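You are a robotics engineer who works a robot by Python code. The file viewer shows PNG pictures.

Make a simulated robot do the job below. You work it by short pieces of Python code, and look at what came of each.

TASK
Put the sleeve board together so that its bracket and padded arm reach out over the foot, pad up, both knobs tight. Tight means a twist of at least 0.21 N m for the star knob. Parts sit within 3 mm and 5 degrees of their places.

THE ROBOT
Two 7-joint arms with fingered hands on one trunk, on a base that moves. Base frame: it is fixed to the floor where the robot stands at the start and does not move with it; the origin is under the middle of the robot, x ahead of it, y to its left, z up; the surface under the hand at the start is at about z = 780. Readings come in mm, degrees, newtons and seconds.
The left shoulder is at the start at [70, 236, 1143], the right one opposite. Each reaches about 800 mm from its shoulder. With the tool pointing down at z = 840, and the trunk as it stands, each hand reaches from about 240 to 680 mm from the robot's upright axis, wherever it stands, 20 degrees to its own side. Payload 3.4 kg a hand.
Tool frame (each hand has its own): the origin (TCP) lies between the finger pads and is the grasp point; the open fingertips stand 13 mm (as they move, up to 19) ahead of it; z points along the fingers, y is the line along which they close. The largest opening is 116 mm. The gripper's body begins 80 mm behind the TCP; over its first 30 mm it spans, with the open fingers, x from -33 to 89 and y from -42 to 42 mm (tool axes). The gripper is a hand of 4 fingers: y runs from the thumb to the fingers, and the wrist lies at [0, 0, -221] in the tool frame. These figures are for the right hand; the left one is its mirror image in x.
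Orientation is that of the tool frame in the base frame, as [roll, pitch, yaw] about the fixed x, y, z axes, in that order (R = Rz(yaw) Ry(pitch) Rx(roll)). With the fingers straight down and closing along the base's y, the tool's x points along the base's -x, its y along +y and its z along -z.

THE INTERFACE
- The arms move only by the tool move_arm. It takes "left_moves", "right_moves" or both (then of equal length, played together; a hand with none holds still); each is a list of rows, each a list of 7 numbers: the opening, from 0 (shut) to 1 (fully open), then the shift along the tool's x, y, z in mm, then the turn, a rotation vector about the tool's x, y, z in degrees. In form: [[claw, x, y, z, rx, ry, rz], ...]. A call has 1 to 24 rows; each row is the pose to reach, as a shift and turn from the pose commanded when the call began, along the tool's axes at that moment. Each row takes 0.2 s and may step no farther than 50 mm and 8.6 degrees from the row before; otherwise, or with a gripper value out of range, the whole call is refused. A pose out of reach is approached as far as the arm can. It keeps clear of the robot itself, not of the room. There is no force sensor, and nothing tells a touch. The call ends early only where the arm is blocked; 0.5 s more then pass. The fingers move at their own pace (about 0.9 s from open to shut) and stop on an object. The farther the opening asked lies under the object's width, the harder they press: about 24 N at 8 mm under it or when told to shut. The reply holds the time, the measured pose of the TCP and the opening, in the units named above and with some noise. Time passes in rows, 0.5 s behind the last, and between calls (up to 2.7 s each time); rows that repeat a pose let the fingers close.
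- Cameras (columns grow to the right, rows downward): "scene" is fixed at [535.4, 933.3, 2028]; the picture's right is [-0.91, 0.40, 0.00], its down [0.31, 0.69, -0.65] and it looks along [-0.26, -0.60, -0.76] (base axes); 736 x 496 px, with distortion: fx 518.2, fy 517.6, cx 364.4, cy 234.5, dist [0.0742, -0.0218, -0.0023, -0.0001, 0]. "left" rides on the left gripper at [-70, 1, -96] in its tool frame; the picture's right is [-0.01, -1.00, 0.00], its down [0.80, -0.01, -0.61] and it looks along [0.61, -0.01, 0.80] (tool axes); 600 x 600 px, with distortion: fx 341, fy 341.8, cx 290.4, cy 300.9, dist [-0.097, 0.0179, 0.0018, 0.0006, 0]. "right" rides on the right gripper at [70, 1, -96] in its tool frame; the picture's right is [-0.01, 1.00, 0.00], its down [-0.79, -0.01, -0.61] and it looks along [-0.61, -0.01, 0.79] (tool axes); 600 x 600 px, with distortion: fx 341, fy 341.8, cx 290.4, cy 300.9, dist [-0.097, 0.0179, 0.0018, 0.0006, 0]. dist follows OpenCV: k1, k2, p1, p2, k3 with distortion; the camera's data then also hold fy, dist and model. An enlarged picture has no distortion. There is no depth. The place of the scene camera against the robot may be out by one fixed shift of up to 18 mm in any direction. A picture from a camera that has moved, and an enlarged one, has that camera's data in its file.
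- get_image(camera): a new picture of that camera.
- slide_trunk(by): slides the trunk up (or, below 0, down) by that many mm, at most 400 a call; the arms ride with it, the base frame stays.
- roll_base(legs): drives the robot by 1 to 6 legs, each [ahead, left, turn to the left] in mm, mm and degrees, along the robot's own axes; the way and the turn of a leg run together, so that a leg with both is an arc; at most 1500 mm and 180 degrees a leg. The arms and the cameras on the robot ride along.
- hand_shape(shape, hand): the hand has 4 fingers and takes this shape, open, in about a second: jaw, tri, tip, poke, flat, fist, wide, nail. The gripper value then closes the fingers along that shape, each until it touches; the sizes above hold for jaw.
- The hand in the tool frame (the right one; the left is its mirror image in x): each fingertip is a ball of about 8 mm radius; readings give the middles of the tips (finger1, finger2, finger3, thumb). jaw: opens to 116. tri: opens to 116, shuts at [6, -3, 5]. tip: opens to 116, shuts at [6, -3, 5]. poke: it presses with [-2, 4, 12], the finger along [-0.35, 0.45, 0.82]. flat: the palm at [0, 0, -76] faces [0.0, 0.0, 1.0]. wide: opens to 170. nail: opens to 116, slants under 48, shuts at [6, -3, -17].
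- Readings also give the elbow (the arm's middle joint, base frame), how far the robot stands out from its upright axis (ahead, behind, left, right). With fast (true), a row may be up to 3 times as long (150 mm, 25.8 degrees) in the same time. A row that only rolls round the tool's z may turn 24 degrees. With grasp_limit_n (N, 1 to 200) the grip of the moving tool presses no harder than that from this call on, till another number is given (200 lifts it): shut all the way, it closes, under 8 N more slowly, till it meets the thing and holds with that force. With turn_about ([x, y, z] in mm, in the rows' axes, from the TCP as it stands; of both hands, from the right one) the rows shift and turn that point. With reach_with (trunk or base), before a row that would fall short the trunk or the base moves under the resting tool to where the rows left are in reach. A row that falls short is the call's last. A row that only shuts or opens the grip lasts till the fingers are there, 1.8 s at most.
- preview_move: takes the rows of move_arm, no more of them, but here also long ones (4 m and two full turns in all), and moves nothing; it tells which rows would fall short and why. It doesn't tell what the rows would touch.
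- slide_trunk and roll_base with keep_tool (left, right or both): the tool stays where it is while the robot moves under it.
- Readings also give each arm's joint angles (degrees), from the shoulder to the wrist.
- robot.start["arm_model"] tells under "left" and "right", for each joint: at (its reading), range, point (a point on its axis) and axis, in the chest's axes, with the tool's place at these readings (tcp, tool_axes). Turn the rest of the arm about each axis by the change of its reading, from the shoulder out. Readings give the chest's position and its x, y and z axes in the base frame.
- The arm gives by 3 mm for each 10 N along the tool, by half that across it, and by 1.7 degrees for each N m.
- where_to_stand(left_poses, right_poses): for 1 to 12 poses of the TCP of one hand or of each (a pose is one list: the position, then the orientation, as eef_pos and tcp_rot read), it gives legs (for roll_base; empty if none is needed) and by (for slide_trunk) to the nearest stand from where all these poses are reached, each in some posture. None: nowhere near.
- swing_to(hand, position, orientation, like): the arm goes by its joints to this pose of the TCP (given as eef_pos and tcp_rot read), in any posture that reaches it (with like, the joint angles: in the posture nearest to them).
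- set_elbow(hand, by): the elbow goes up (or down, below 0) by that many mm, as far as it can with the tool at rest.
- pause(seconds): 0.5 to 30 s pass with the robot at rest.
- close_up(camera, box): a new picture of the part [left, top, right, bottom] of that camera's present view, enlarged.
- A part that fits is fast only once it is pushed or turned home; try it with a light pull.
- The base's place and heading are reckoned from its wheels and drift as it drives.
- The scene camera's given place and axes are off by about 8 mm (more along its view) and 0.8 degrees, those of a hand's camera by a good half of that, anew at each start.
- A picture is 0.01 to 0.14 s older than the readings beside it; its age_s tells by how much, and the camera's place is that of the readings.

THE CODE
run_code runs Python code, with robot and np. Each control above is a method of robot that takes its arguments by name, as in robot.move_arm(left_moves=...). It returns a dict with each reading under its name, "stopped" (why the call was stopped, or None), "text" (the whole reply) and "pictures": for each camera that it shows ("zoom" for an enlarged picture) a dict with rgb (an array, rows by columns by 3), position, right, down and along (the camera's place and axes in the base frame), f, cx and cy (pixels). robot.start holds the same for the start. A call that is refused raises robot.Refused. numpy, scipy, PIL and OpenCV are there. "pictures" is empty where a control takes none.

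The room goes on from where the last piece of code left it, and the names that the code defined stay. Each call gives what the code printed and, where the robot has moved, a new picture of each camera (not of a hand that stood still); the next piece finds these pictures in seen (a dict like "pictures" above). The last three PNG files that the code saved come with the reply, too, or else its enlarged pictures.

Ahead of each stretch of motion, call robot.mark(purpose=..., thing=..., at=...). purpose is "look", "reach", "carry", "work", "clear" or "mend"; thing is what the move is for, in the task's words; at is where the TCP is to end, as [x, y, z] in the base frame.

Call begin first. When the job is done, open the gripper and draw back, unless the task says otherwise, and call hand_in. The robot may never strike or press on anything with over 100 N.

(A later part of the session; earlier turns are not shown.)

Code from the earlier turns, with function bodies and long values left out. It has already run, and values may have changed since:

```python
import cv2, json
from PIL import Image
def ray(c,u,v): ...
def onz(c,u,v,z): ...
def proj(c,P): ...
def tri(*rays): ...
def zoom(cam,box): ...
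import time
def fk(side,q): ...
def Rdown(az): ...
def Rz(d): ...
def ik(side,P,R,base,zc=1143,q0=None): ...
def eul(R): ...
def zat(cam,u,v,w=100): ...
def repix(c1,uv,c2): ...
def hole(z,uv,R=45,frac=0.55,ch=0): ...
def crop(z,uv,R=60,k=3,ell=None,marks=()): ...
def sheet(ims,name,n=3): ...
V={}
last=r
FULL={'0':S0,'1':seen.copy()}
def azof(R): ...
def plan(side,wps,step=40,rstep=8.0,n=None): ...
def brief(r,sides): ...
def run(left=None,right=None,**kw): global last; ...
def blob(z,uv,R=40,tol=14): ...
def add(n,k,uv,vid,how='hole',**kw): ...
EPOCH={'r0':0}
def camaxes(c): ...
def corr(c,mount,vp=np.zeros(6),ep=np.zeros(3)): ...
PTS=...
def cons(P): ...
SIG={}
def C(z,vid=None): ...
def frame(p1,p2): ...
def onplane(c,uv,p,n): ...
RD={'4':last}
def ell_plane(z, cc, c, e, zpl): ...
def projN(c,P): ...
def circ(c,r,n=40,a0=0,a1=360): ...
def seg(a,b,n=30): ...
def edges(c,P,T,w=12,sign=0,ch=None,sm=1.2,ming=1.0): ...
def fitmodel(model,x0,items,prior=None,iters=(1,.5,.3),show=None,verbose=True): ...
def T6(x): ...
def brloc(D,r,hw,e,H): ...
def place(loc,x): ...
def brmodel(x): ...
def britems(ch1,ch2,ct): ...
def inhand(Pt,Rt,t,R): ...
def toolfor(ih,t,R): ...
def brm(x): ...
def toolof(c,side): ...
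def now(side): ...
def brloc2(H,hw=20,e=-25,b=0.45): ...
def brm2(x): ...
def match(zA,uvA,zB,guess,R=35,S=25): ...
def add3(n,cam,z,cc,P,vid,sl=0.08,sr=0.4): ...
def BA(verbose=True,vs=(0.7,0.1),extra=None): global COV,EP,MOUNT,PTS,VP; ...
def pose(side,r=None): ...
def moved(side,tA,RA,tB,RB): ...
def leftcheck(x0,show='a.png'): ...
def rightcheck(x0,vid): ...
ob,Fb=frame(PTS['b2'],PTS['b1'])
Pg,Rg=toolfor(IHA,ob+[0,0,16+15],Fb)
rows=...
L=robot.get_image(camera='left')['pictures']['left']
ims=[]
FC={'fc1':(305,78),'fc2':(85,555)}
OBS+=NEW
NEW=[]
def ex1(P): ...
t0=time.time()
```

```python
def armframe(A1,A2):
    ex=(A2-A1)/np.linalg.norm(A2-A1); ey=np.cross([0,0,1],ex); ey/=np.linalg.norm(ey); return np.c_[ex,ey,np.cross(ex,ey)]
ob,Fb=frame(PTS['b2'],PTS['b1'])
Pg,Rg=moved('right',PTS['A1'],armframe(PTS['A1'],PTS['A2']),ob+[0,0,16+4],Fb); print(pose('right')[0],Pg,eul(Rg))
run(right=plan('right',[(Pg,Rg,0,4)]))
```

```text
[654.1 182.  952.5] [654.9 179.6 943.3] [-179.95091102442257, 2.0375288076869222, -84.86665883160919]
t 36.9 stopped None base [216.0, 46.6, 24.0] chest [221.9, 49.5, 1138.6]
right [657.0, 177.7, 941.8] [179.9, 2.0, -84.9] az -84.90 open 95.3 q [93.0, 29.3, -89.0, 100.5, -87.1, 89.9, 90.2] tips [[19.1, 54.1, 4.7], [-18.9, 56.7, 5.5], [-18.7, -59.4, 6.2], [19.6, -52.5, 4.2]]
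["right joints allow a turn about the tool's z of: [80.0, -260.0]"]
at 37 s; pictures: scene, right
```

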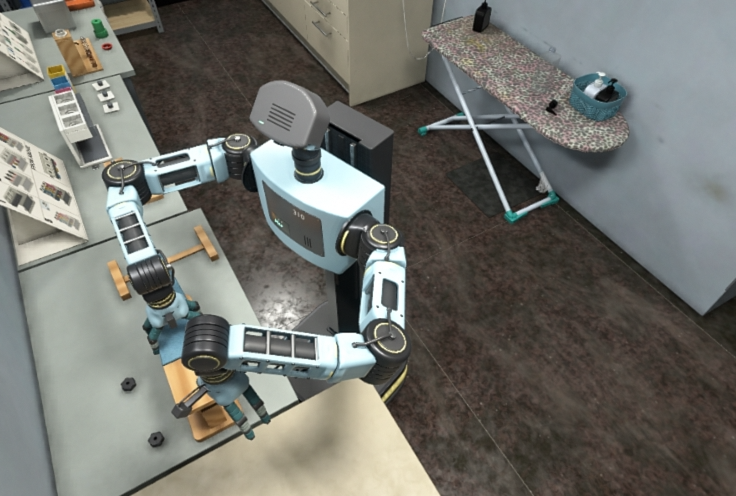

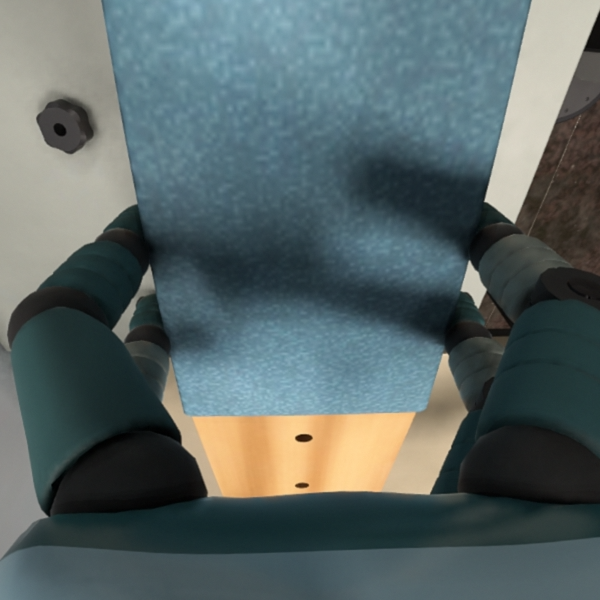

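```python
def armcheck(k,guess1,guess2):
    global ims,NEW,OBS
    ims=[];NEW=[]; n1,n2='A1_%d'%k,'A2_%d'%k; l,r='l%d'%k,'r%d'%k
    Lp=robot.get_image(camera='left')['pictures']['left']; Lp['cam']='left'
    V[l+'c']=zat('left',420,110,130); V[r+'a']=zat('right',303,461)
    for n,g in ((n1,guess1),(n2,guess2)):
        V[l+n]=zat('left',*proj(C(Lp),g)); add(n,l+n,proj(C(V[l+n]),g),l,R=75); PTS[n]=np.array(g,float)
    cs=[]
    s=V[r+'a']['rgb'][...,0]; n_,lab,st,cen=cv2.connectedComponentsWithStats((s<130).astype(np.uint8))
    cs=sorted([c for c,a in zip(cen,st) if 800<a[4]<8000 and a[2]<130 and 200<c[0]<400],key=lambda c:c[1])
    add(n2,r+'a',cs[0],r,R=70)
    if len(cs)>1: add(n1,r+'a',cs[1],r,R=50)
    for n,uv in FC.items():
        m,q=match(V['l9c'],uv,V[l+'c'],uv,R=30); print(m,q)
        if q>0.8: add(n,l+'c',m,l,'pt')
    OBS+=NEW; NEW=[]; sheet(ims,'a.png',4); PAIRS.append((n1,n2))
    BA(False,extra=ex2)
    with np.printoptions(precision=2): print('hole tops - tips',PTS[n1]-PTS['b2'],COV(n1,'b2'),PTS[n2]-PTS['b1'],COV(n2,'b1'))
    return PTS[n1],PTS[n2]
PAIRS=[('A1','A2')]
def ex2(P): return [(P[n][2]-P['b2f'][2])/1 for n in ('fc1','fc2')]+[(np.linalg.norm(P[a]-P[b])-64)/0.05 for a,b in PAIRS]
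A1,A2=armcheck(12,PTS['b2']+[0,0,19],PTS['b1']+[0,0,19])
```

```text
A1_12 l12A1_12 [295.  306.8] [58.9 84.2 45.5]
A2_12 l12A2_12 [294.2 303.8] [48.1 78.5 51.6]
A2_12 r12a [302.5 157. ] [ 50.8 100.9  88. ]
A1_12 r12a [293.6 439. ] [33.4 82.  88.3]
[308.8  78.6] 0.9877444505691528
fc1 l12c [308.8  78.6] None
[ 88.2 555.6] 0.9152222871780396
fc2 l12c [ 88.2 555.6] None
hole tops - tips [ 0.88  0.01 19.66] [0.28 0.58 0.81] [ 0.91  0.02 19.55] [0.29 0.59 0.69]
at 37 s; pictures: a.png
```

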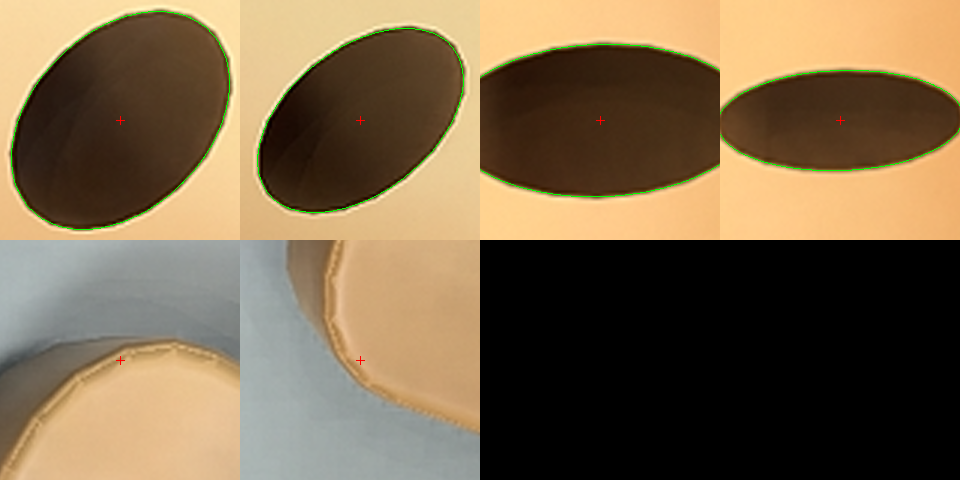

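```python
Pt,Rt=pose('right')
run(right=plan('right',[(Pt+[-1.0,0.2,-1],None,0),(Pt+[-1.1,0.3,-13],None,0,3)]))
```

```text
t 38.6 stopped None base [216.0, 46.6, 24.0] chest [222.0, 49.5, 1138.6]
right [656.1, 179.9, 928.7] [179.9, 2.2, -84.8] az -84.80 open 95.2 q [91.8, 29.3, -89.9, 100.5, -88.4, 88.5, 90.2] tips [[19.1, 54.1, 4.7], [-18.9, 56.7, 5.5], [-18.7, -59.4, 6.2], [19.6, -52.5, 4.2]]
["right joints allow a turn about the tool's z of: [80.0, -260.0]"]
at 39 s; pictures: scene, right
```

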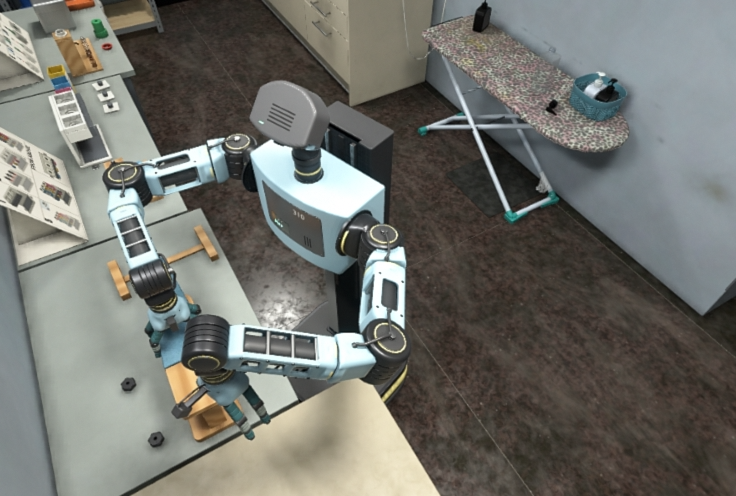

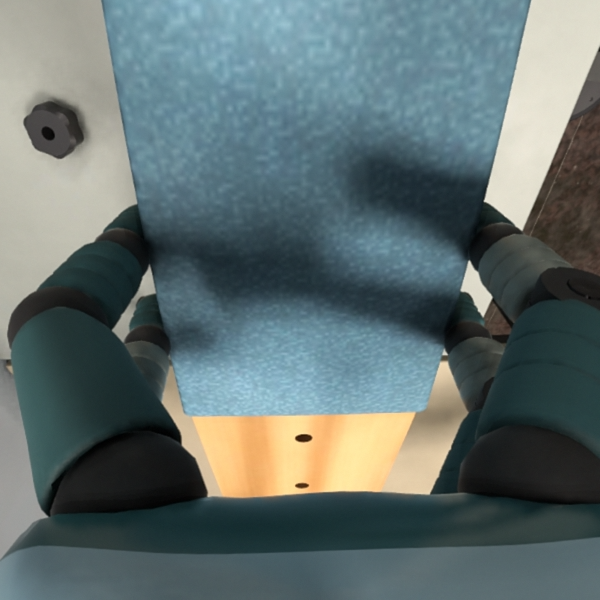

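```python
V['l13w']=zat('left',495,165,130); V['r13a']=zat('right',303,461)
sheet([V['l13w']['rgb'],V['r13a']['rgb']],'a.png',2); print(pose('right')[0])
```

```text
[655.3 179.3 928. ]
at 39 s; pictures: a.png
```

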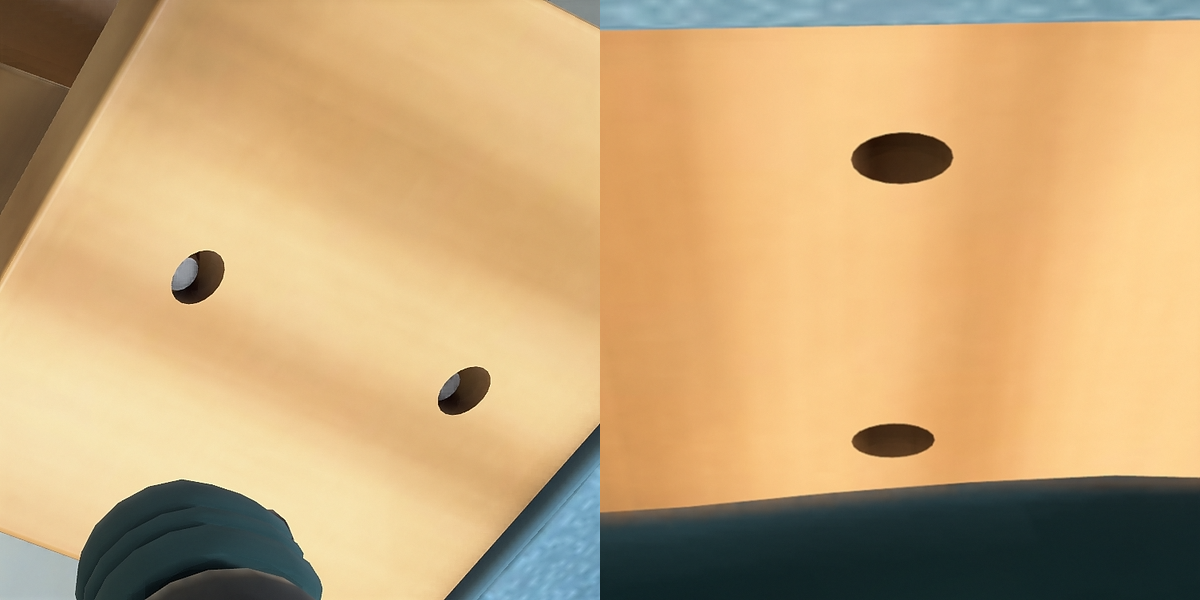

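```python
Pt,Rt=pose('right')
run(right=plan('right',[(Pt+[0,0,-15],None,0,5),(Pt+[0,0,-21],None,0,3)]))
```

```text
t 40.1 stopped None base [216.0, 46.6, 24.0] chest [221.7, 49.2, 1138.6]
right [654.6, 177.6, 908.5] [179.8, 2.1, -85.0] az -85.00 open 94.7 q [89.9, 29.3, -91.2, 100.6, -90.4, 86.6, 90.3] tips [[19.1, 54.1, 4.7], [-18.9, 56.7, 5.5], [-19.1, -57.9, 4.9], [18.1, -52.3, 4.4]]
["right joints allow a turn about the tool's z of: [80.0, -260.0]"]
at 40 s; pictures: scene, right
```

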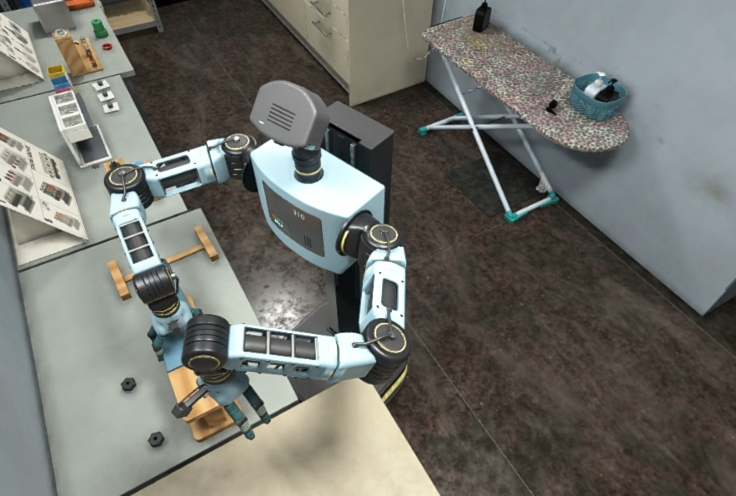

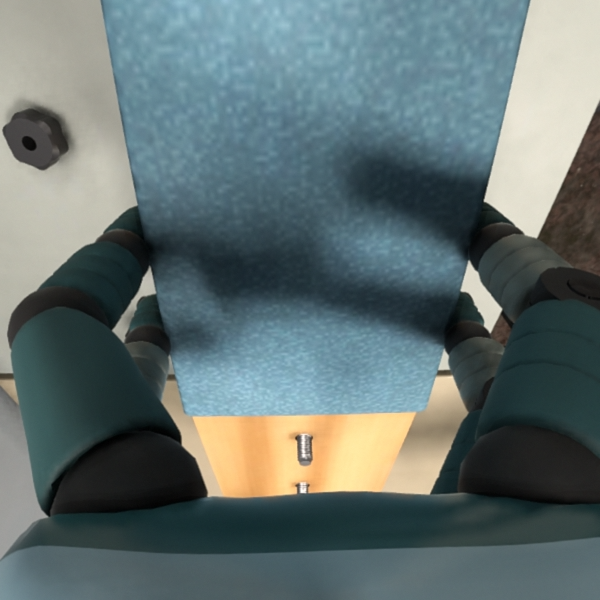

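```python
V['l14w']=zat('left',470,150,200); V['l14b1']=zat('left',500,170);V['l14b2']=zat('left',445,140); V['r14a']=zat('right',303,461); V['l14c']=zat('left',420,110,130)
sheet([V[k]['rgb'] for k in ('l14w','r14a','l14b1','l14b2')],'a.png',2); print(pose('right')[0])
```

```text
[654.8 178.6 909. ]
at 40 s; pictures: a.png
```

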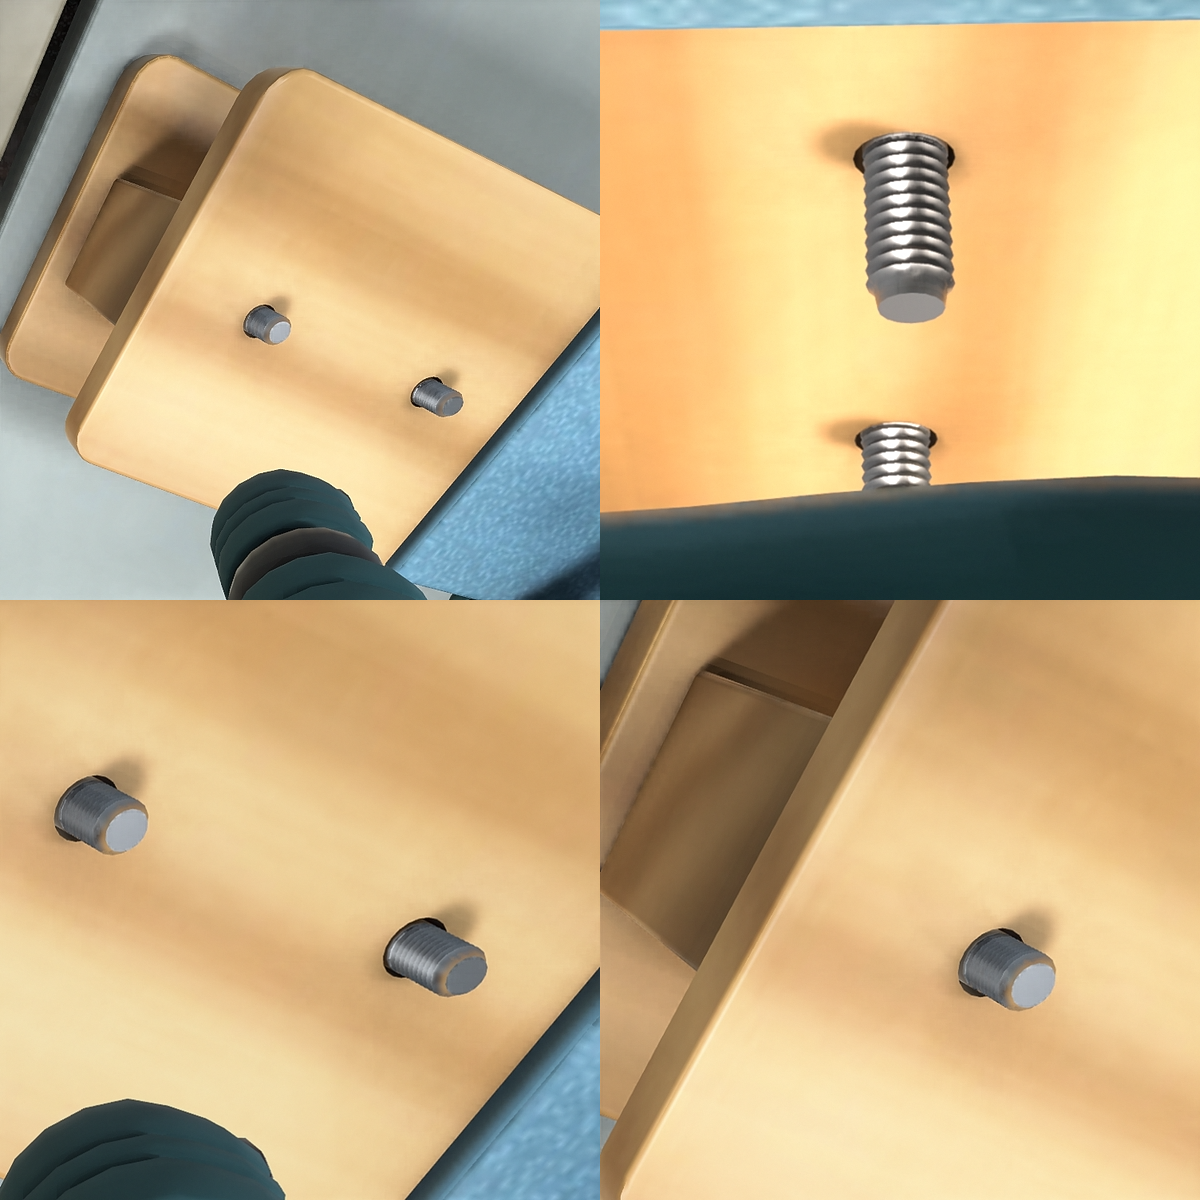

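```python
def star(c,R1,R0,ph,n=120):
    t=np.linspace(0,2*np.pi,n,endpoint=False); r=(R1+R0)/2+(R1-R0)/2*np.cos(6*(t-np.radians(ph)))
    return np.array(c)+np.c_[r*np.cos(t),r*np.sin(t),0*t]
def draw(z,cc,curves,k=1):
    im=cv2.resize(z['rgb'],None,fx=k,fy=k,interpolation=cv2.INTER_CUBIC); im=np.clip((im/255.)**0.6*255,0,255).astype(np.uint8).copy()
    for P,col in curves: cv2.polylines(im,[np.round(((projN(cc,P)+.5)*k-.5)*16).astype(np.int32)],True,col,1,cv2.LINE_AA,4)
    return im
def polar(k,vid,n,uv,dz):
    P=onz(C(V[k],vid),*uv,PTS[n][2]+dz)-PTS[n]; return round(float(np.hypot(*P[:2])),1),round(float(np.degrees(np.arctan2(P[1],P[0]))),1)
print('disc',[polar('r11k1','r11','k1',uv,0) for uv in ((240,206),(403,380),(178,270),(340,437))])
for dz in (-2,-2.5,-3):
  print(dz,'k1 lobes',[polar('r11k1','r11','k1',uv,dz) for uv in ((162,255),(238,177),(358,456),(434,372),(228,396))],[polar('r1k1','r1','k1',uv,dz) for uv in ((313,395),(384,337),(235,374),(216,300))])
  print(dz,'k2 lobes',[polar('r5k2','r5','k2',uv,dz) for uv in ((201,281),(356,410),(255,384))],[polar('r1k2','r1','k2',uv,dz) for uv in ((380,318),(305,385),(238,376),(369,270))])
```

```text
disc [(13.9, -82.0), (14.0, 155.0), (14.0, -24.2), (14.0, 96.9)]
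-2 k1 lobes [(17.0, -24.4), (16.9, -82.5), (17.0, 97.4), (16.9, 162.6), (16.6, 37.4)] [(16.9, 33.5), (17.1, 98.4), (17.5, -22.9), (16.7, -77.7)]
-2 k2 lobes [(17.0, -12.4), (17.0, 106.9), (17.1, 49.1)] [(16.9, 114.3), (16.8, 41.7), (17.0, -13.1), (16.0, 159.1)]
-2.5 k1 lobes [(17.3, -23.6), (16.9, -81.4), (17.1, 96.4), (16.7, 161.9), (16.9, 37.1)] [(17.1, 33.5), (17.2, 97.7), (17.6, -22.3), (16.7, -77.0)]
-2.5 k2 lobes [(17.2, -11.7), (17.1, 106.1), (17.4, 49.0)] [(17.2, 113.4), (17.1, 42.3), (17.1, -11.9), (16.0, 157.8)]
-3 k1 lobes [(17.5, -22.9), (16.9, -80.4), (17.2, 95.4), (16.5, 161.3), (17.3, 36.7)] [(17.3, 33.5), (17.3, 97.1), (17.8, -21.8), (16.7, -76.3)]
-3 k2 lobes [(17.3, -11.0), (17.3, 105.4), (17.7, 48.9)] [(17.5, 112.6), (17.5, 42.8), (17.2, -10.7), (16.0, 156.5)]
at 40 s; pictures: none, as the robot has not moved
```

```python
PH={'k1':37.0,'k2':47.5}
def knobcurves(c,ph):
    c=np.array(c); return [(circ(c,14,60)[0],(255,0,0)),(star(c-[0,0,2.2],17,14.8,ph),(0,255,0)),(star(c-[0,0,13],17,14.8,ph),(0,255,255)),(circ(c-[0,0,19],9,60)[0],(255,255,0))]
sheet([draw(V[k],C(V[k],v),knobcurves(PTS[n],PH[n])) for k,v,n in (('r11k1','r11','k1'),('r8k2','r8','k2'),('r2k2','r2','k2'),('r5k2','r5','k2'))],'a.png',2)
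Image.fromarray((np.clip((cv2.resize(V['r2k2']['rgb'][200:400,200:400],None,fx=4,fy=4,interpolation=cv2.INTER_CUBIC)/255.),0,1)**0.4*255).astype(np.uint8)).save('b.png')
for base in ((216,47,-5),(216,47,-10),(216,47,-15)):
    print(base)
    for n,P in (('k1',(816,170,792)),('k2',(778,336,792)),('b1',(646,280,925)),('b2',(640,344,925))):
        print('  ',n,*ik('left',P,Rdown(180+base[2]),base,1139))
```

```text
(216, 47, -5)
   k1 [ 78.3  22.2 -94.4  54.6 -93.7  76.7 -56.8] 0.0 [ 566.6  330.2 1084.8]
   k2 [ 75.6  50.9 -91.3  74.1 -95.3  75.7 -66.1] 0.0 [ 507.4  453.1 1091. ]
   b1 [ 98.5  69.3 -98.3 118.9 -87.4  88.3 -40.6] 0.0 [ 446.1  510.2 1153.9]
   b2 [ 92.5  80.1 -91.6 118.8 -89.1  90.7 -51.3] 0.0 [ 400.7  532.9 1142.2]
(216, 47, -10)
   k1 [ 78.1  32.8 -94.2  64.5 -94.5  76.3 -57.4] 0.0 [ 580.   348.2 1087.5]
   k2 [ 72.9  60.4 -88.8  80.5 -96.1  75.3 -69.2] 0.0 [ 511.9  461.4 1093.5]
   b1 [ 93.8  78.7 -92.9 123.7 -88.8  90.4 -45.1] 0.0 [ 448.2  512.  1143.7]
   b2 [ 61.7  89.6 -60.5 123.  -89.4  91.3 -56.7] 0.0 [ 399.7  531.5 1139.2]
(216, 47, -15)
   k1 [ 77.1  42.8 -93.2  72.7 -95.5  76.  -59.1] 0.0 [ 590.9  361.  1089.6]
   k2 [ 68.4  69.7 -84.9  86.  -96.5  74.6 -73.1] 0.0 [ 515.3  466.  1097.3]
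   b1 [ 74.9  88.2 -73.6 128.  -89.4  91.5 -50.3] 0.0 [ 447.3  511.1 1138. ]
   b2 [ 19.6 113.1 -29.  126.7 -76.4  71.4 -65.3] 0.0 [ 399.4  508.  1236.8]
at 40 s; pictures: a.png, b.png
```

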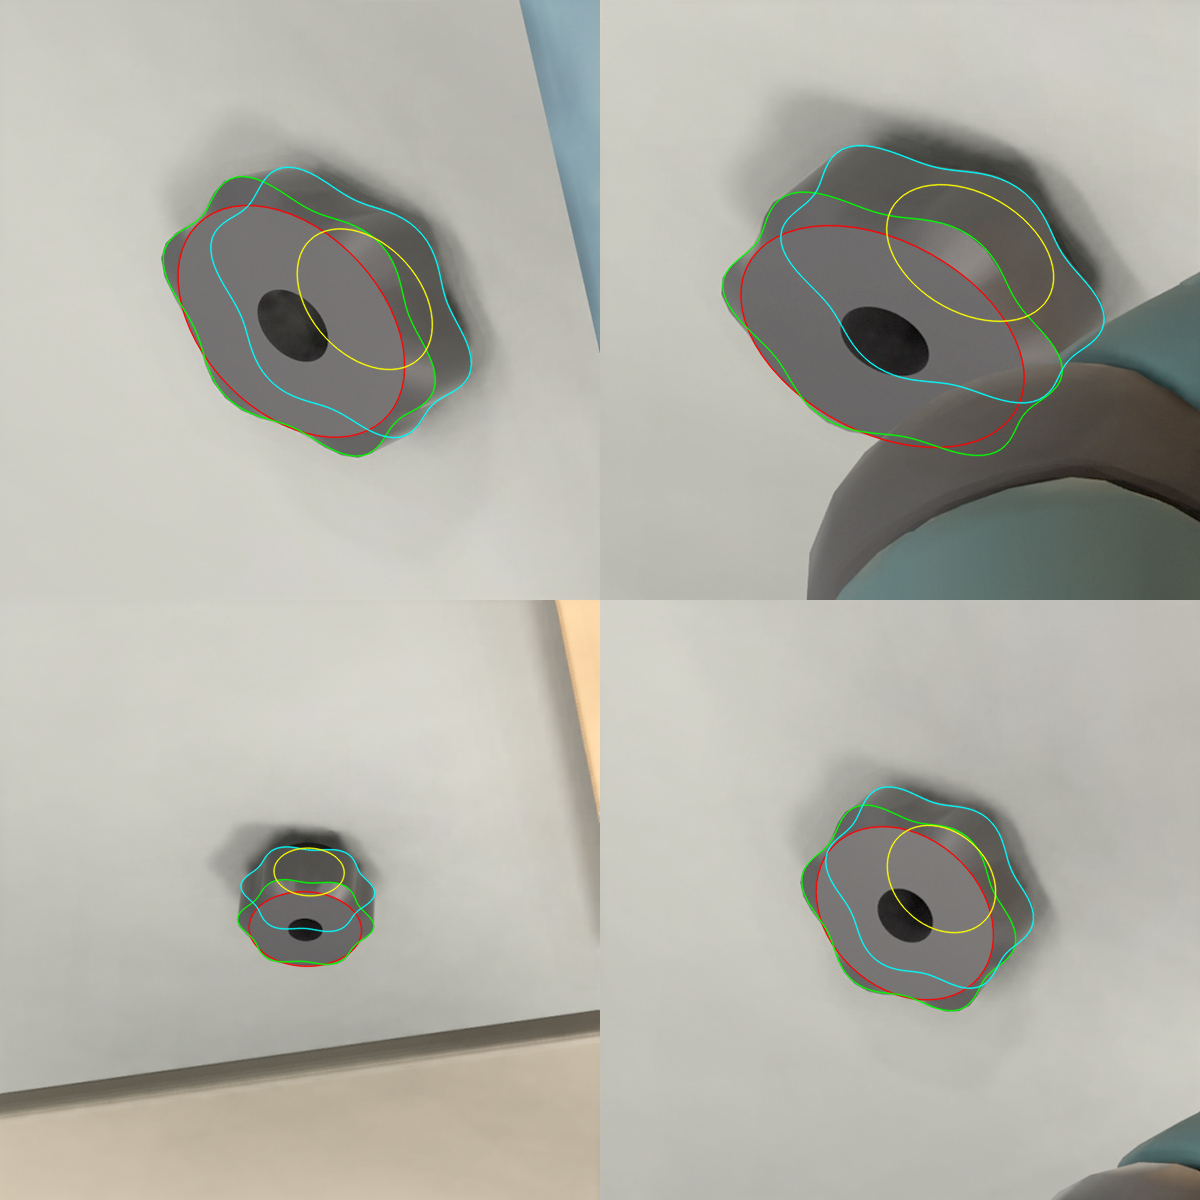

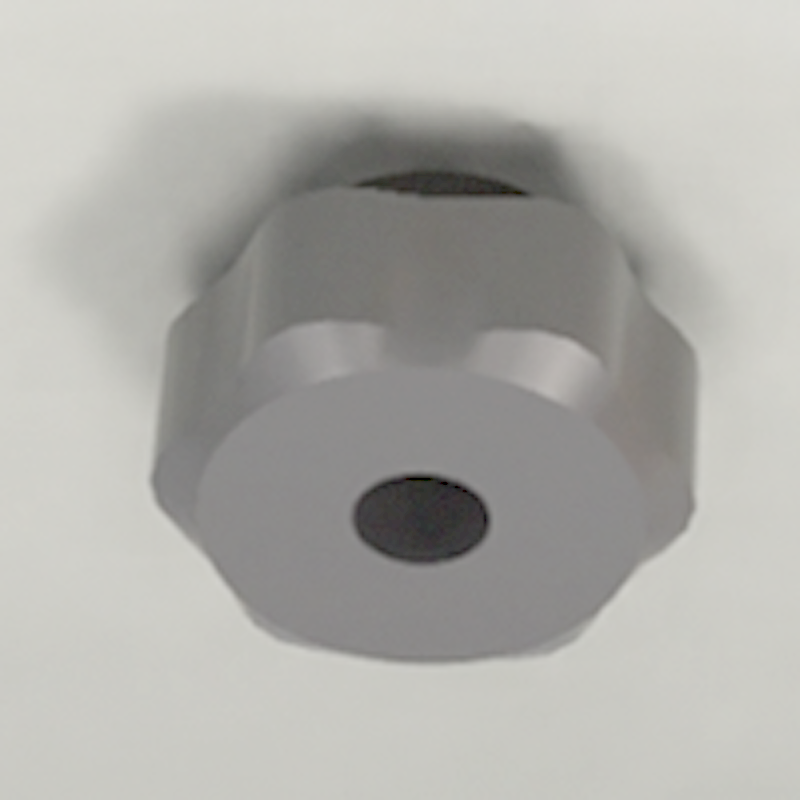

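```python
Pt,Rt=pose('right')
robot.mark(purpose="clear", thing="padded arm", at=[float(Pt[0]),float(Pt[1]-20),1010.])
run(right=plan('right',[(Pt,None,1.0),(Pt+[0,-1,3],None,1.0),(Pt+[0,-3,28],None,1.0,25),(Pt+[0,-20,100],Rdown(-85),1.0,36)]))
V['l15w']=zat('left',470,150,200); V['l15b1']=zat('left',500,170);V['l15b2']=zat('left',445,140); V['l15c']=zat('left',420,110,130)
V['r15']=robot.get_image(camera='right')['pictures']['right']; V['r15']['cam']='right'
V['r15b']=zat('right',*proj(C(V['r15']),(PTS['b1']+PTS['b2'])/2-[0,0,7]))
sheet([V[k]['rgb'] for k in ('l15w','r15b','l15b1','l15b2')],'a.png',2)
```

```text
t 42.8 stopped None base [216.0, 46.6, 24.0] chest [221.4, 49.3, 1138.6]
right [655.4, 159.1, 1007.6] [180.0, -0.1, -84.8] az -84.80 open 114.8 q [98.9, 30.7, -84.2, 100.6, -80.5, 98.6, 90.1] tips [[18.6, 65.4, 4.9], [-19.1, 66.0, 4.1], [-18.9, -65.8, 5.1], [18.0, -65.1, 4.5]]
["right joints allow a turn about the tool's z of: [80.0, -260.0]"]
at 43 s; pictures: scene, right, a.png
```

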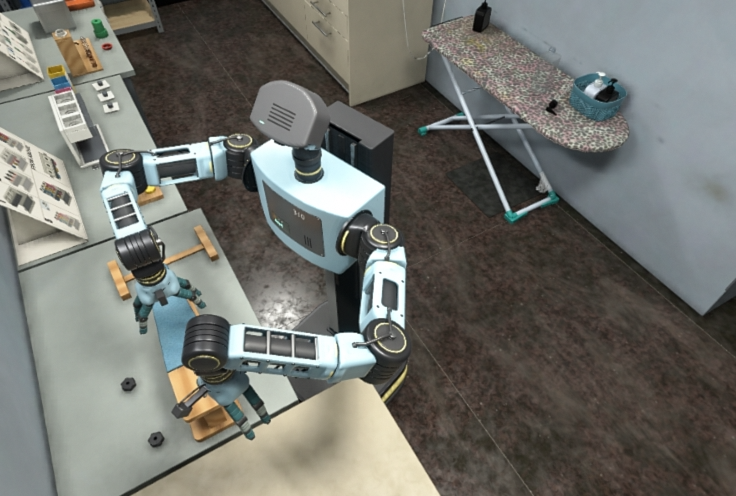

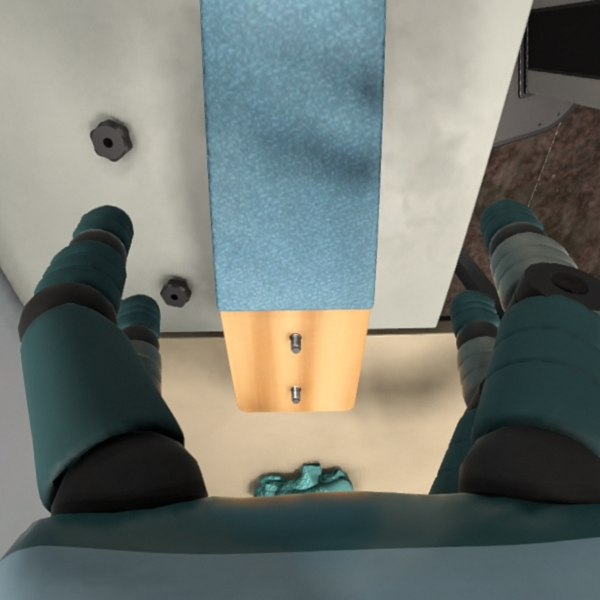

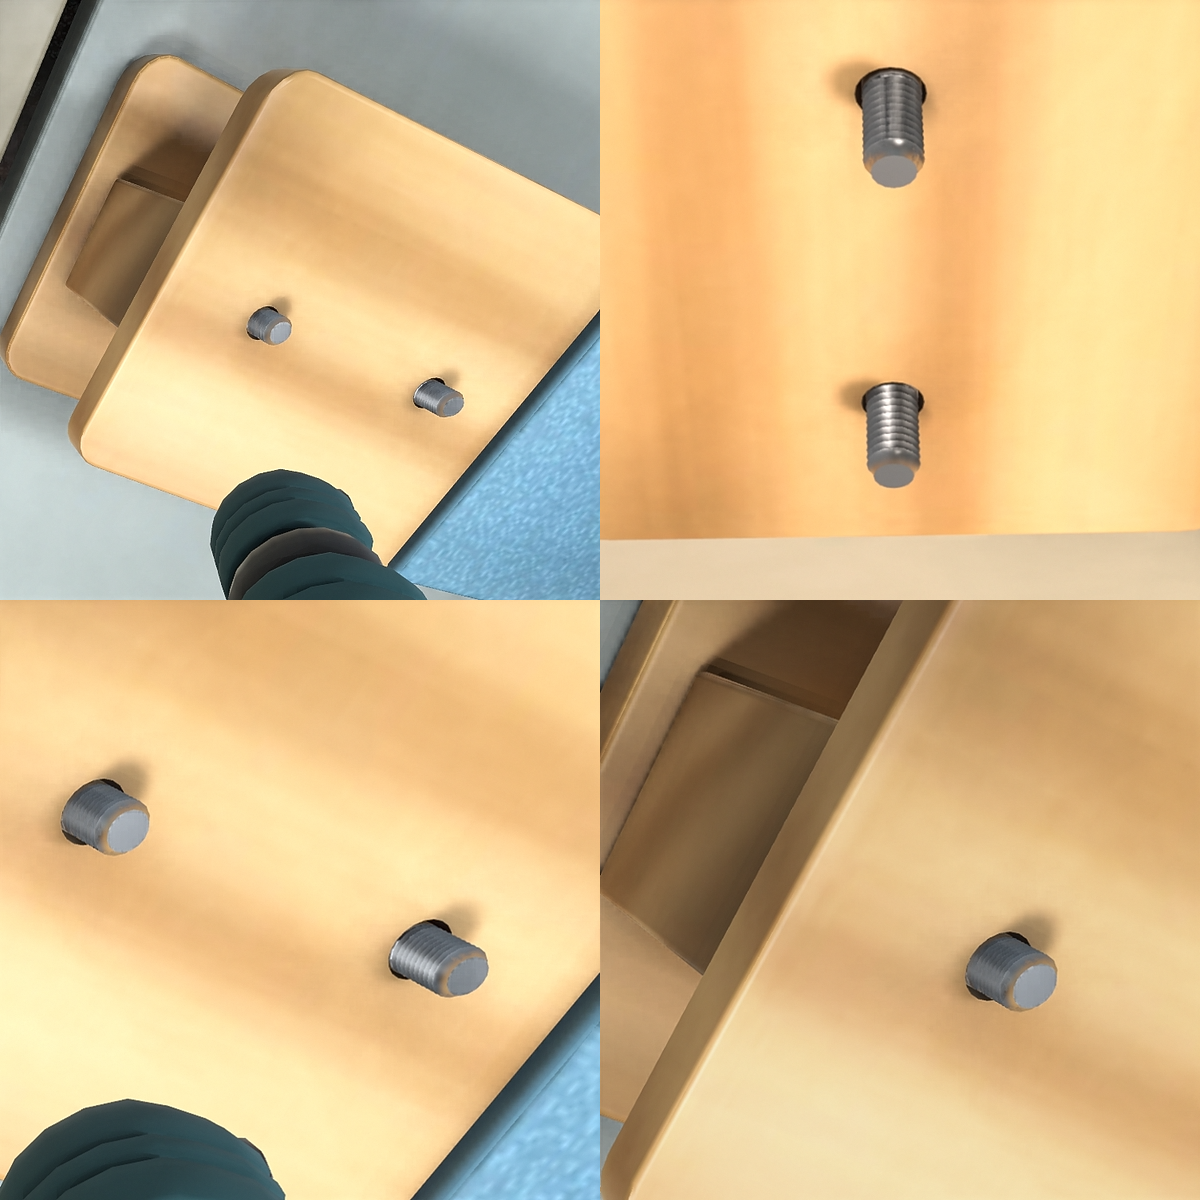

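```python
ims=[];NEW=[]
V['r15k1']=zat('right',109,141);V['r15k2']=zat('right',175,293)
add('b1','r15b',(295,170),'r15','blob',tol=9); add('b2','r15b',(293,476),'r15','blob',tol=7)
add('b1','l15b1',(467,376),'l15','blob',tol=12); add('b2','l15b2',(435,386),'l15','blob',tol=12)
for n in ('k1','k2'): add(n,'r15'+n,proj(C(V['r15'+n]),PTS[n]),'r15',R=48)
sheet(ims,'a.png',3); KEEP=NEW; NEW=[]
robot.mark(purpose="reach", thing="star knob", at=[816,170,792])
last=robot.roll_base(legs=[[0,0,-32]]); brief(last,['left','right'])
```

```text
b1 r15b [293.6 170.5] [30.  43.1 89.8]
b2 r15b [293.5 474.8] [21.1 36.3 89.5]
b1 l15b1 [465.1 376.8] [27.8 38.2 45. ]
b2 l15b2 [434.3 385.7] [32.4 47.4 43.9]
k1 r15k1 [305.9 320.8] [ 47.5  67.  137.2]
k2 r15k2 [301.5 325.9] [ 33.4  46.3 109. ]
t 44.9 stopped None base [220.3, 49.1, -8.0] chest [221.6, 46.9, 1138.9]
left [748.1, 218.9, 1096.6] [-180.0, -0.1, 172.1] az 172.10 open 115.9 q [100.0, 44.2, -71.8, 84.8, -84.5, 115.6, -47.0] tips [[-19.3, 66.5, 4.8], [19.4, 66.3, 5.3], [18.8, -66.8, 4.9], [-18.4, -65.6, 5.2]]
right [647.2, -90.2, 1009.0] [180.0, 0.0, -116.9] az -116.90 open 114.8 q [99.0, 30.7, -84.2, 100.5, -80.5, 98.7, 90.0] tips [[18.6, 65.4, 4.9], [-19.1, 66.0, 4.1], [-18.9, -65.8, 5.1], [18.0, -65.1, 4.5]]
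at 45 s; pictures: scene, right, left, a.png
```

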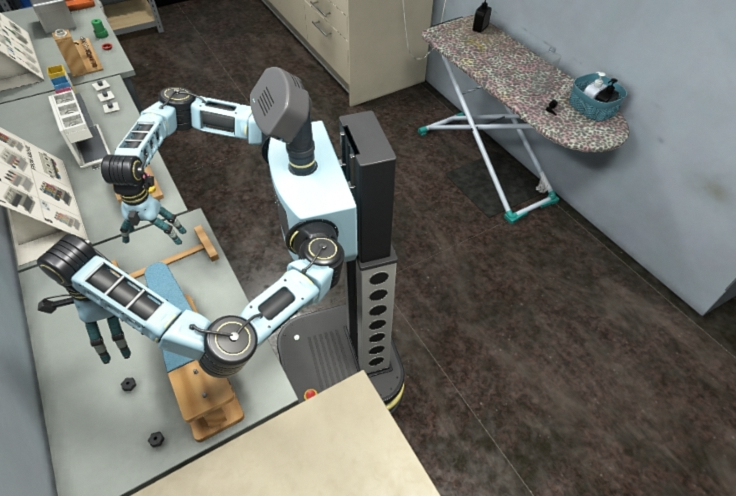

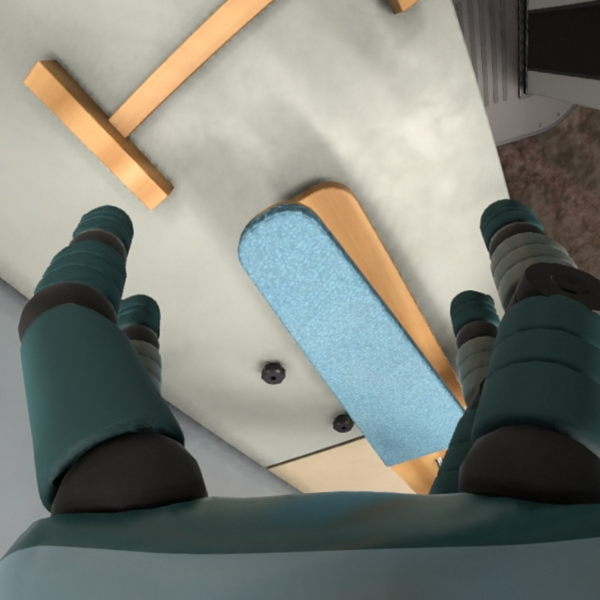

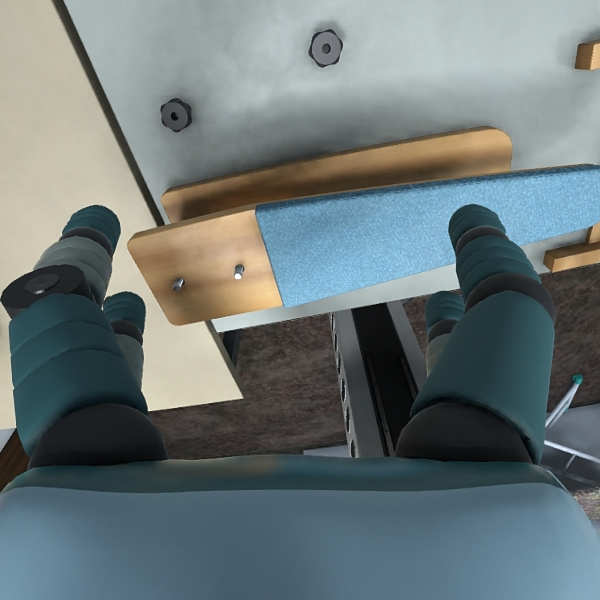

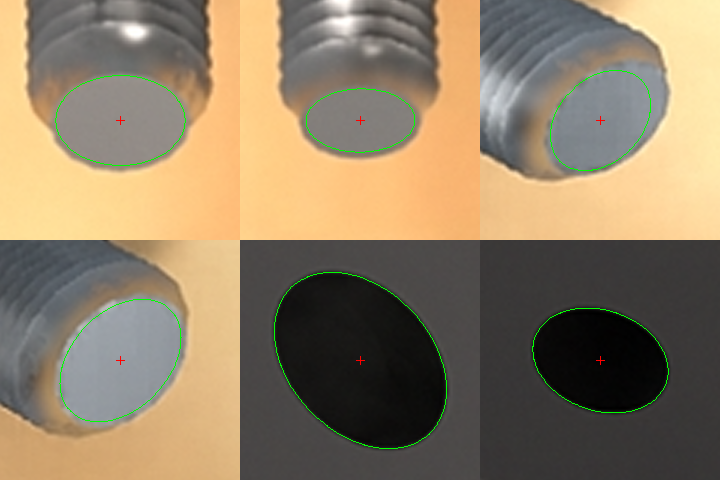

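```python
KEEP[2]=('b1','left',V['l15b1'],np.array([467.3,376.0]),'l15'); OBS+=KEEP
FULL['16']=seen.copy(); ims=[];NEW=[]; CUR=2; EP[2]=np.zeros(3)
for v in ['l16','r16']+['%s%d'%(s,i) for s in 'lr' for i in range(17,200)]: EPOCH[v]=2
V['l16k1']=zat('left',326,49);V['l16k2']=zat('left',175,116);V['l16b']=zat('left',208,280);V['r16k1']=zat('right',273,374);V['r16k2']=zat('right',343,424)
sheet([V[k]['rgb'] for k in ('l16k1','l16k2','l16b','r16k1')],'a.png',2)
```

```text
at 45 s; pictures: a.png
```

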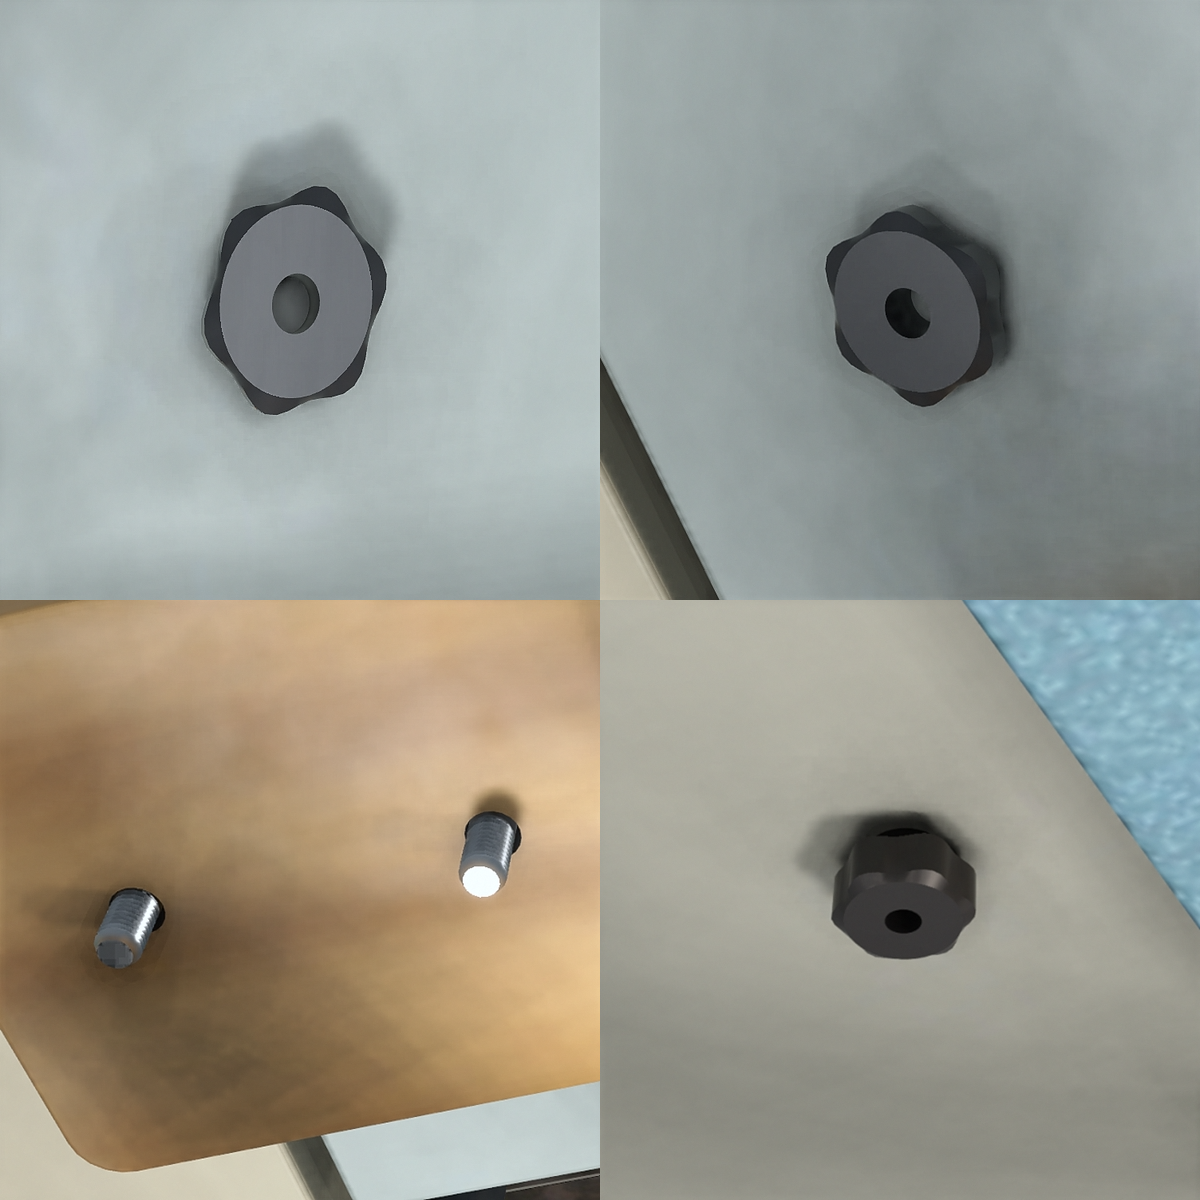

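```python
ims=[];NEW=[]
add('k1','l16k1',(296,302),'l16','pt'); add('k2','l16k2',(308,312.5),'l16',R=45,frac=0.8)
add('b1','l16b',(481,281),'l16','blob',tol=40); add('b2','l16b',(114.5,354),'l16','pt')
add('k1','r16k1',(303,321),'r16',R=28); add('k2','r16k2',proj(C(V['r16k2']),PTS['k2']),'r16',R=28)
sheet(ims,'a.png',3); OBS+=NEW; NEW=[]
REFE=2; EP[1]=np.zeros(3); BA(extra=ex2)
last=robot.hand_shape(shape='tri',hand='left'); brief(last,['left'])
```

```text
k1 l16k1 [296. 302.] None
k2 l16k2 [305.2 313.8] [ 37.8  56.4 150. ]
b1 l16b [480.8 281.2] [ 29.6  36.3 102.4]
b2 l16b [114.5 354. ] None
k1 r16k1 [302.9 320.9] [23.7 36.6 91.5]
k2 r16k2 [298.2 317.4] [16.6 30.4 84.9]
cost 51.8 dof 116
scene [11.94 -4.27  2.59  0.04  0.58  0.35  0.07] +- [3.01 2.91 3.86 0.09 0.12 0.14 0.19]
left [ 0.93  4.11 -0.94  0.1   0.07  0.47 -0.  ] +- [0.83 1.48 1.75 0.1  0.11 0.13 0.05]
right [-5.9  -0.02  5.22 -0.65  0.17  0.43  0.01] +- [0.64 1.31 1.62 0.08 0.1  0.11 0.05]
ep {0: array([-0.93, -1.46,  0.24]), 1: array([-0.42, -0.01,  0.24]), 2: array([0., 0., 0.])}
A1 [639.53 346.77 943.88] +- [1.56 1.16 2.06]
A1_12 [639.95 344.55 942.25] +- [1.56 1.23 2.09]
A2 [644.77 283.05 946.86] +- [1.44 1.15 2.03]
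A2_12 [645.72 280.81 942.07] +- [1.44 1.23 2.05]
H1 [ 640.92  349.58 1035.86] +- [1.53 1.11 2.  ]
H2 [ 646.31  285.94 1035.36] +- [1.42 1.12 2.04]
a1 [ 491.23 -212.47  816.28] +- [1.32 1.26 2.11]
a2 [ 554.62 -203.58  816.25] +- [1.31 1.14 2.12]
b1 [644.81 280.7  922.46] +- [1.42 1.05 2.01]
b1f [644.8  280.66 798.16] +- [1.42 1.07 2.15]
b2 [639.09 344.45 922.44] +- [1.53 1.06 2.01]
b2f [639.2  344.41 798.19] +- [1.55 1.08 2.16]
fc1 [692.43 379.86 798.19] +- [1.69 1.17 2.38]
fc2 [580.   367.48 798.18] +- [1.65 1.22 2.38]
h1 [ 573.79 -320.89  869.88] +- [1.44 1.12 2.07]
h2 [ 637.49 -314.38  869.8 ] +- [1.43 1.06 2.07]
k1 [814.92 171.04 795.32] +- [1.32 1.06 2.1 ]
k2 [776.18 336.97 795.26] +- [1.55 1.16 2.1 ]
l1 [ 0.69  0.24  0.05 -0.02 -0.05  0.02]
l11 [-0.03 -0.04 -0.03  0.   -0.02  0.02]
l12 [ 0.07  0.01 -0.03 -0.    0.01  0.02]
l15 [ 0.05 -0.14 -0.1   0.01 -0.    0.02]
l16 [-0.45  0.26  0.15 -0.01  0.07 -0.03]
l2 [-0.01 -0.16  0.09  0.02 -0.01 -0.03]
l5 [-0.43  0.01  0.08  0.02  0.   -0.02]
l8 [-0.25  0.07 -0.04  0.01  0.02 -0.01]
l9 [ 0.25 -0.13  0.06 -0.01 -0.02 -0.01]
r0 [-0.01 -0.01 -0.03 -0.    0.    0.  ]
r1 [-0.63 -0.35 -0.88 -0.04  0.1   0.04]
r11 [ 0.36 -0.09 -0.22 -0.02  0.01 -0.05]
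r12 [-0.38 -0.08 -0.01  0.    0.01  0.01]
r15 [-0.64  0.17 -0.22  0.05  0.02  0.05]
r16 [ 0.49 -0.25  0.35  0.04 -0.07 -0.05]
r2 [ 0.52 -0.07 -0.15 -0.   -0.05 -0.08]
r3 [ 0.25 -0.51  0.45 -0.03 -0.03  0.01]
r5 [-0.13 -0.12  0.06  0.02  0.04  0.02]
r8 [0.42 1.09 0.35 0.05 0.02 0.03]
r9 [-0.12  0.1   0.06  0.01  0.01 -0.  ]
big [('h2', 'r3', array([-0.28,  0.44, -1.78]))]
t 45.8 stopped None base [220.4, 49.1, -7.9] chest [222.5, 45.6, 1139.7]
left [748.1, 218.5, 1096.6] [-179.9, -0.1, 172.3] az 172.30 open 115.9 q [100.0, 44.2, -71.8, 84.8, -84.5, 115.6, -47.0] tips [[-19.3, 66.5, 4.8], [19.4, 66.3, 5.3], [18.8, -66.8, 4.9], [-18.4, -65.6, 5.2]]
at 46 s; pictures: scene, a.png
```

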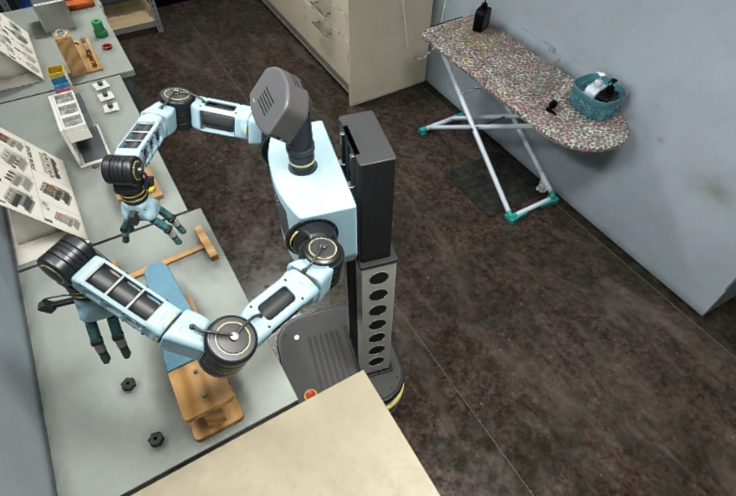

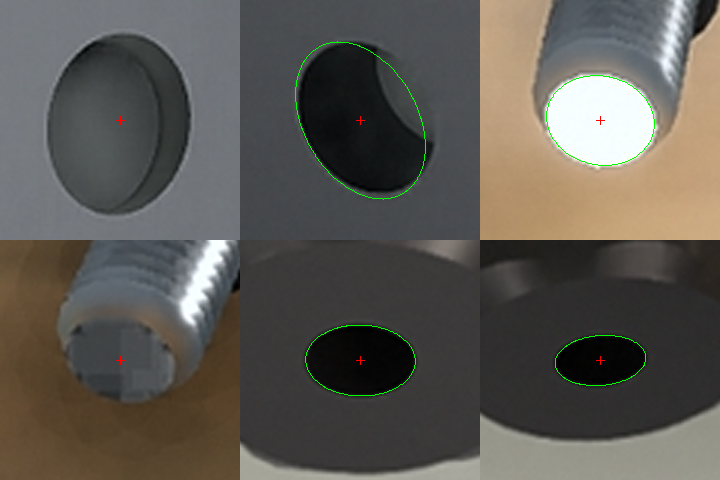

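```python
OBS=[o_ for o_ in OBS if not (o_[0] in('k1','k2') and o_[4]=='l16')]
OBS+=[('k1','left',V['l16k1'],np.array([295.5,303.2]),'l16'),('k2','left',V['l16k2'],np.array([307.5,312.7]),'l16')]
BA(False,extra=ex2); print(PTS['k1'],PTS['k2'],PTS['b1'],PTS['b2'])
GC=np.array([-6.3,-2.7,5.])
Rk=Rdown(277); Pk=PTS['k1']+[0,0,-7.5]-Rk@GC
robot.mark(purpose="reach", thing="star knob", at=[float(x) for x in Pk])
rows=plan('left',[(Pk+[-10,8,130],Rdown(262),0.6,30),(Pk+[0,0,62],Rk,0.48,24)])
print(len(rows),robot.preview_move(left_moves=rows)['text']); run(left=rows)
```

```text
[814.8 171.  795. ] [776.1 336.8 794.9] [644.7 280.7 922.3] [639.  344.4 922.3]
15 every row is in reach
left fingertips at the last pose, as now bent (base frame): [[743.0, 175.0, 851.0], [748.0, 138.0, 851.0], [879.0, 153.0, 851.0], [874.0, 191.0, 851.0]]
t 50.0 stopped None base [220.4, 49.1, -8.0] chest [221.6, 46.1, 1139.1]
left [812.7, 165.1, 857.6] [179.8, -0.3, -83.0] az -83.00 open 55.5 q [86.1, 33.0, -94.8, 70.7, -90.8, 82.1, 52.7] tips [[-19.0, 36.6, 5.4], [19.4, 34.9, 4.2], [19.2, -35.6, 4.4], [-18.7, -35.6, 3.9]]
["left joints allow a turn about the tool's z of: [220.0, -120.0]"]
at 50 s; pictures: scene, left
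```

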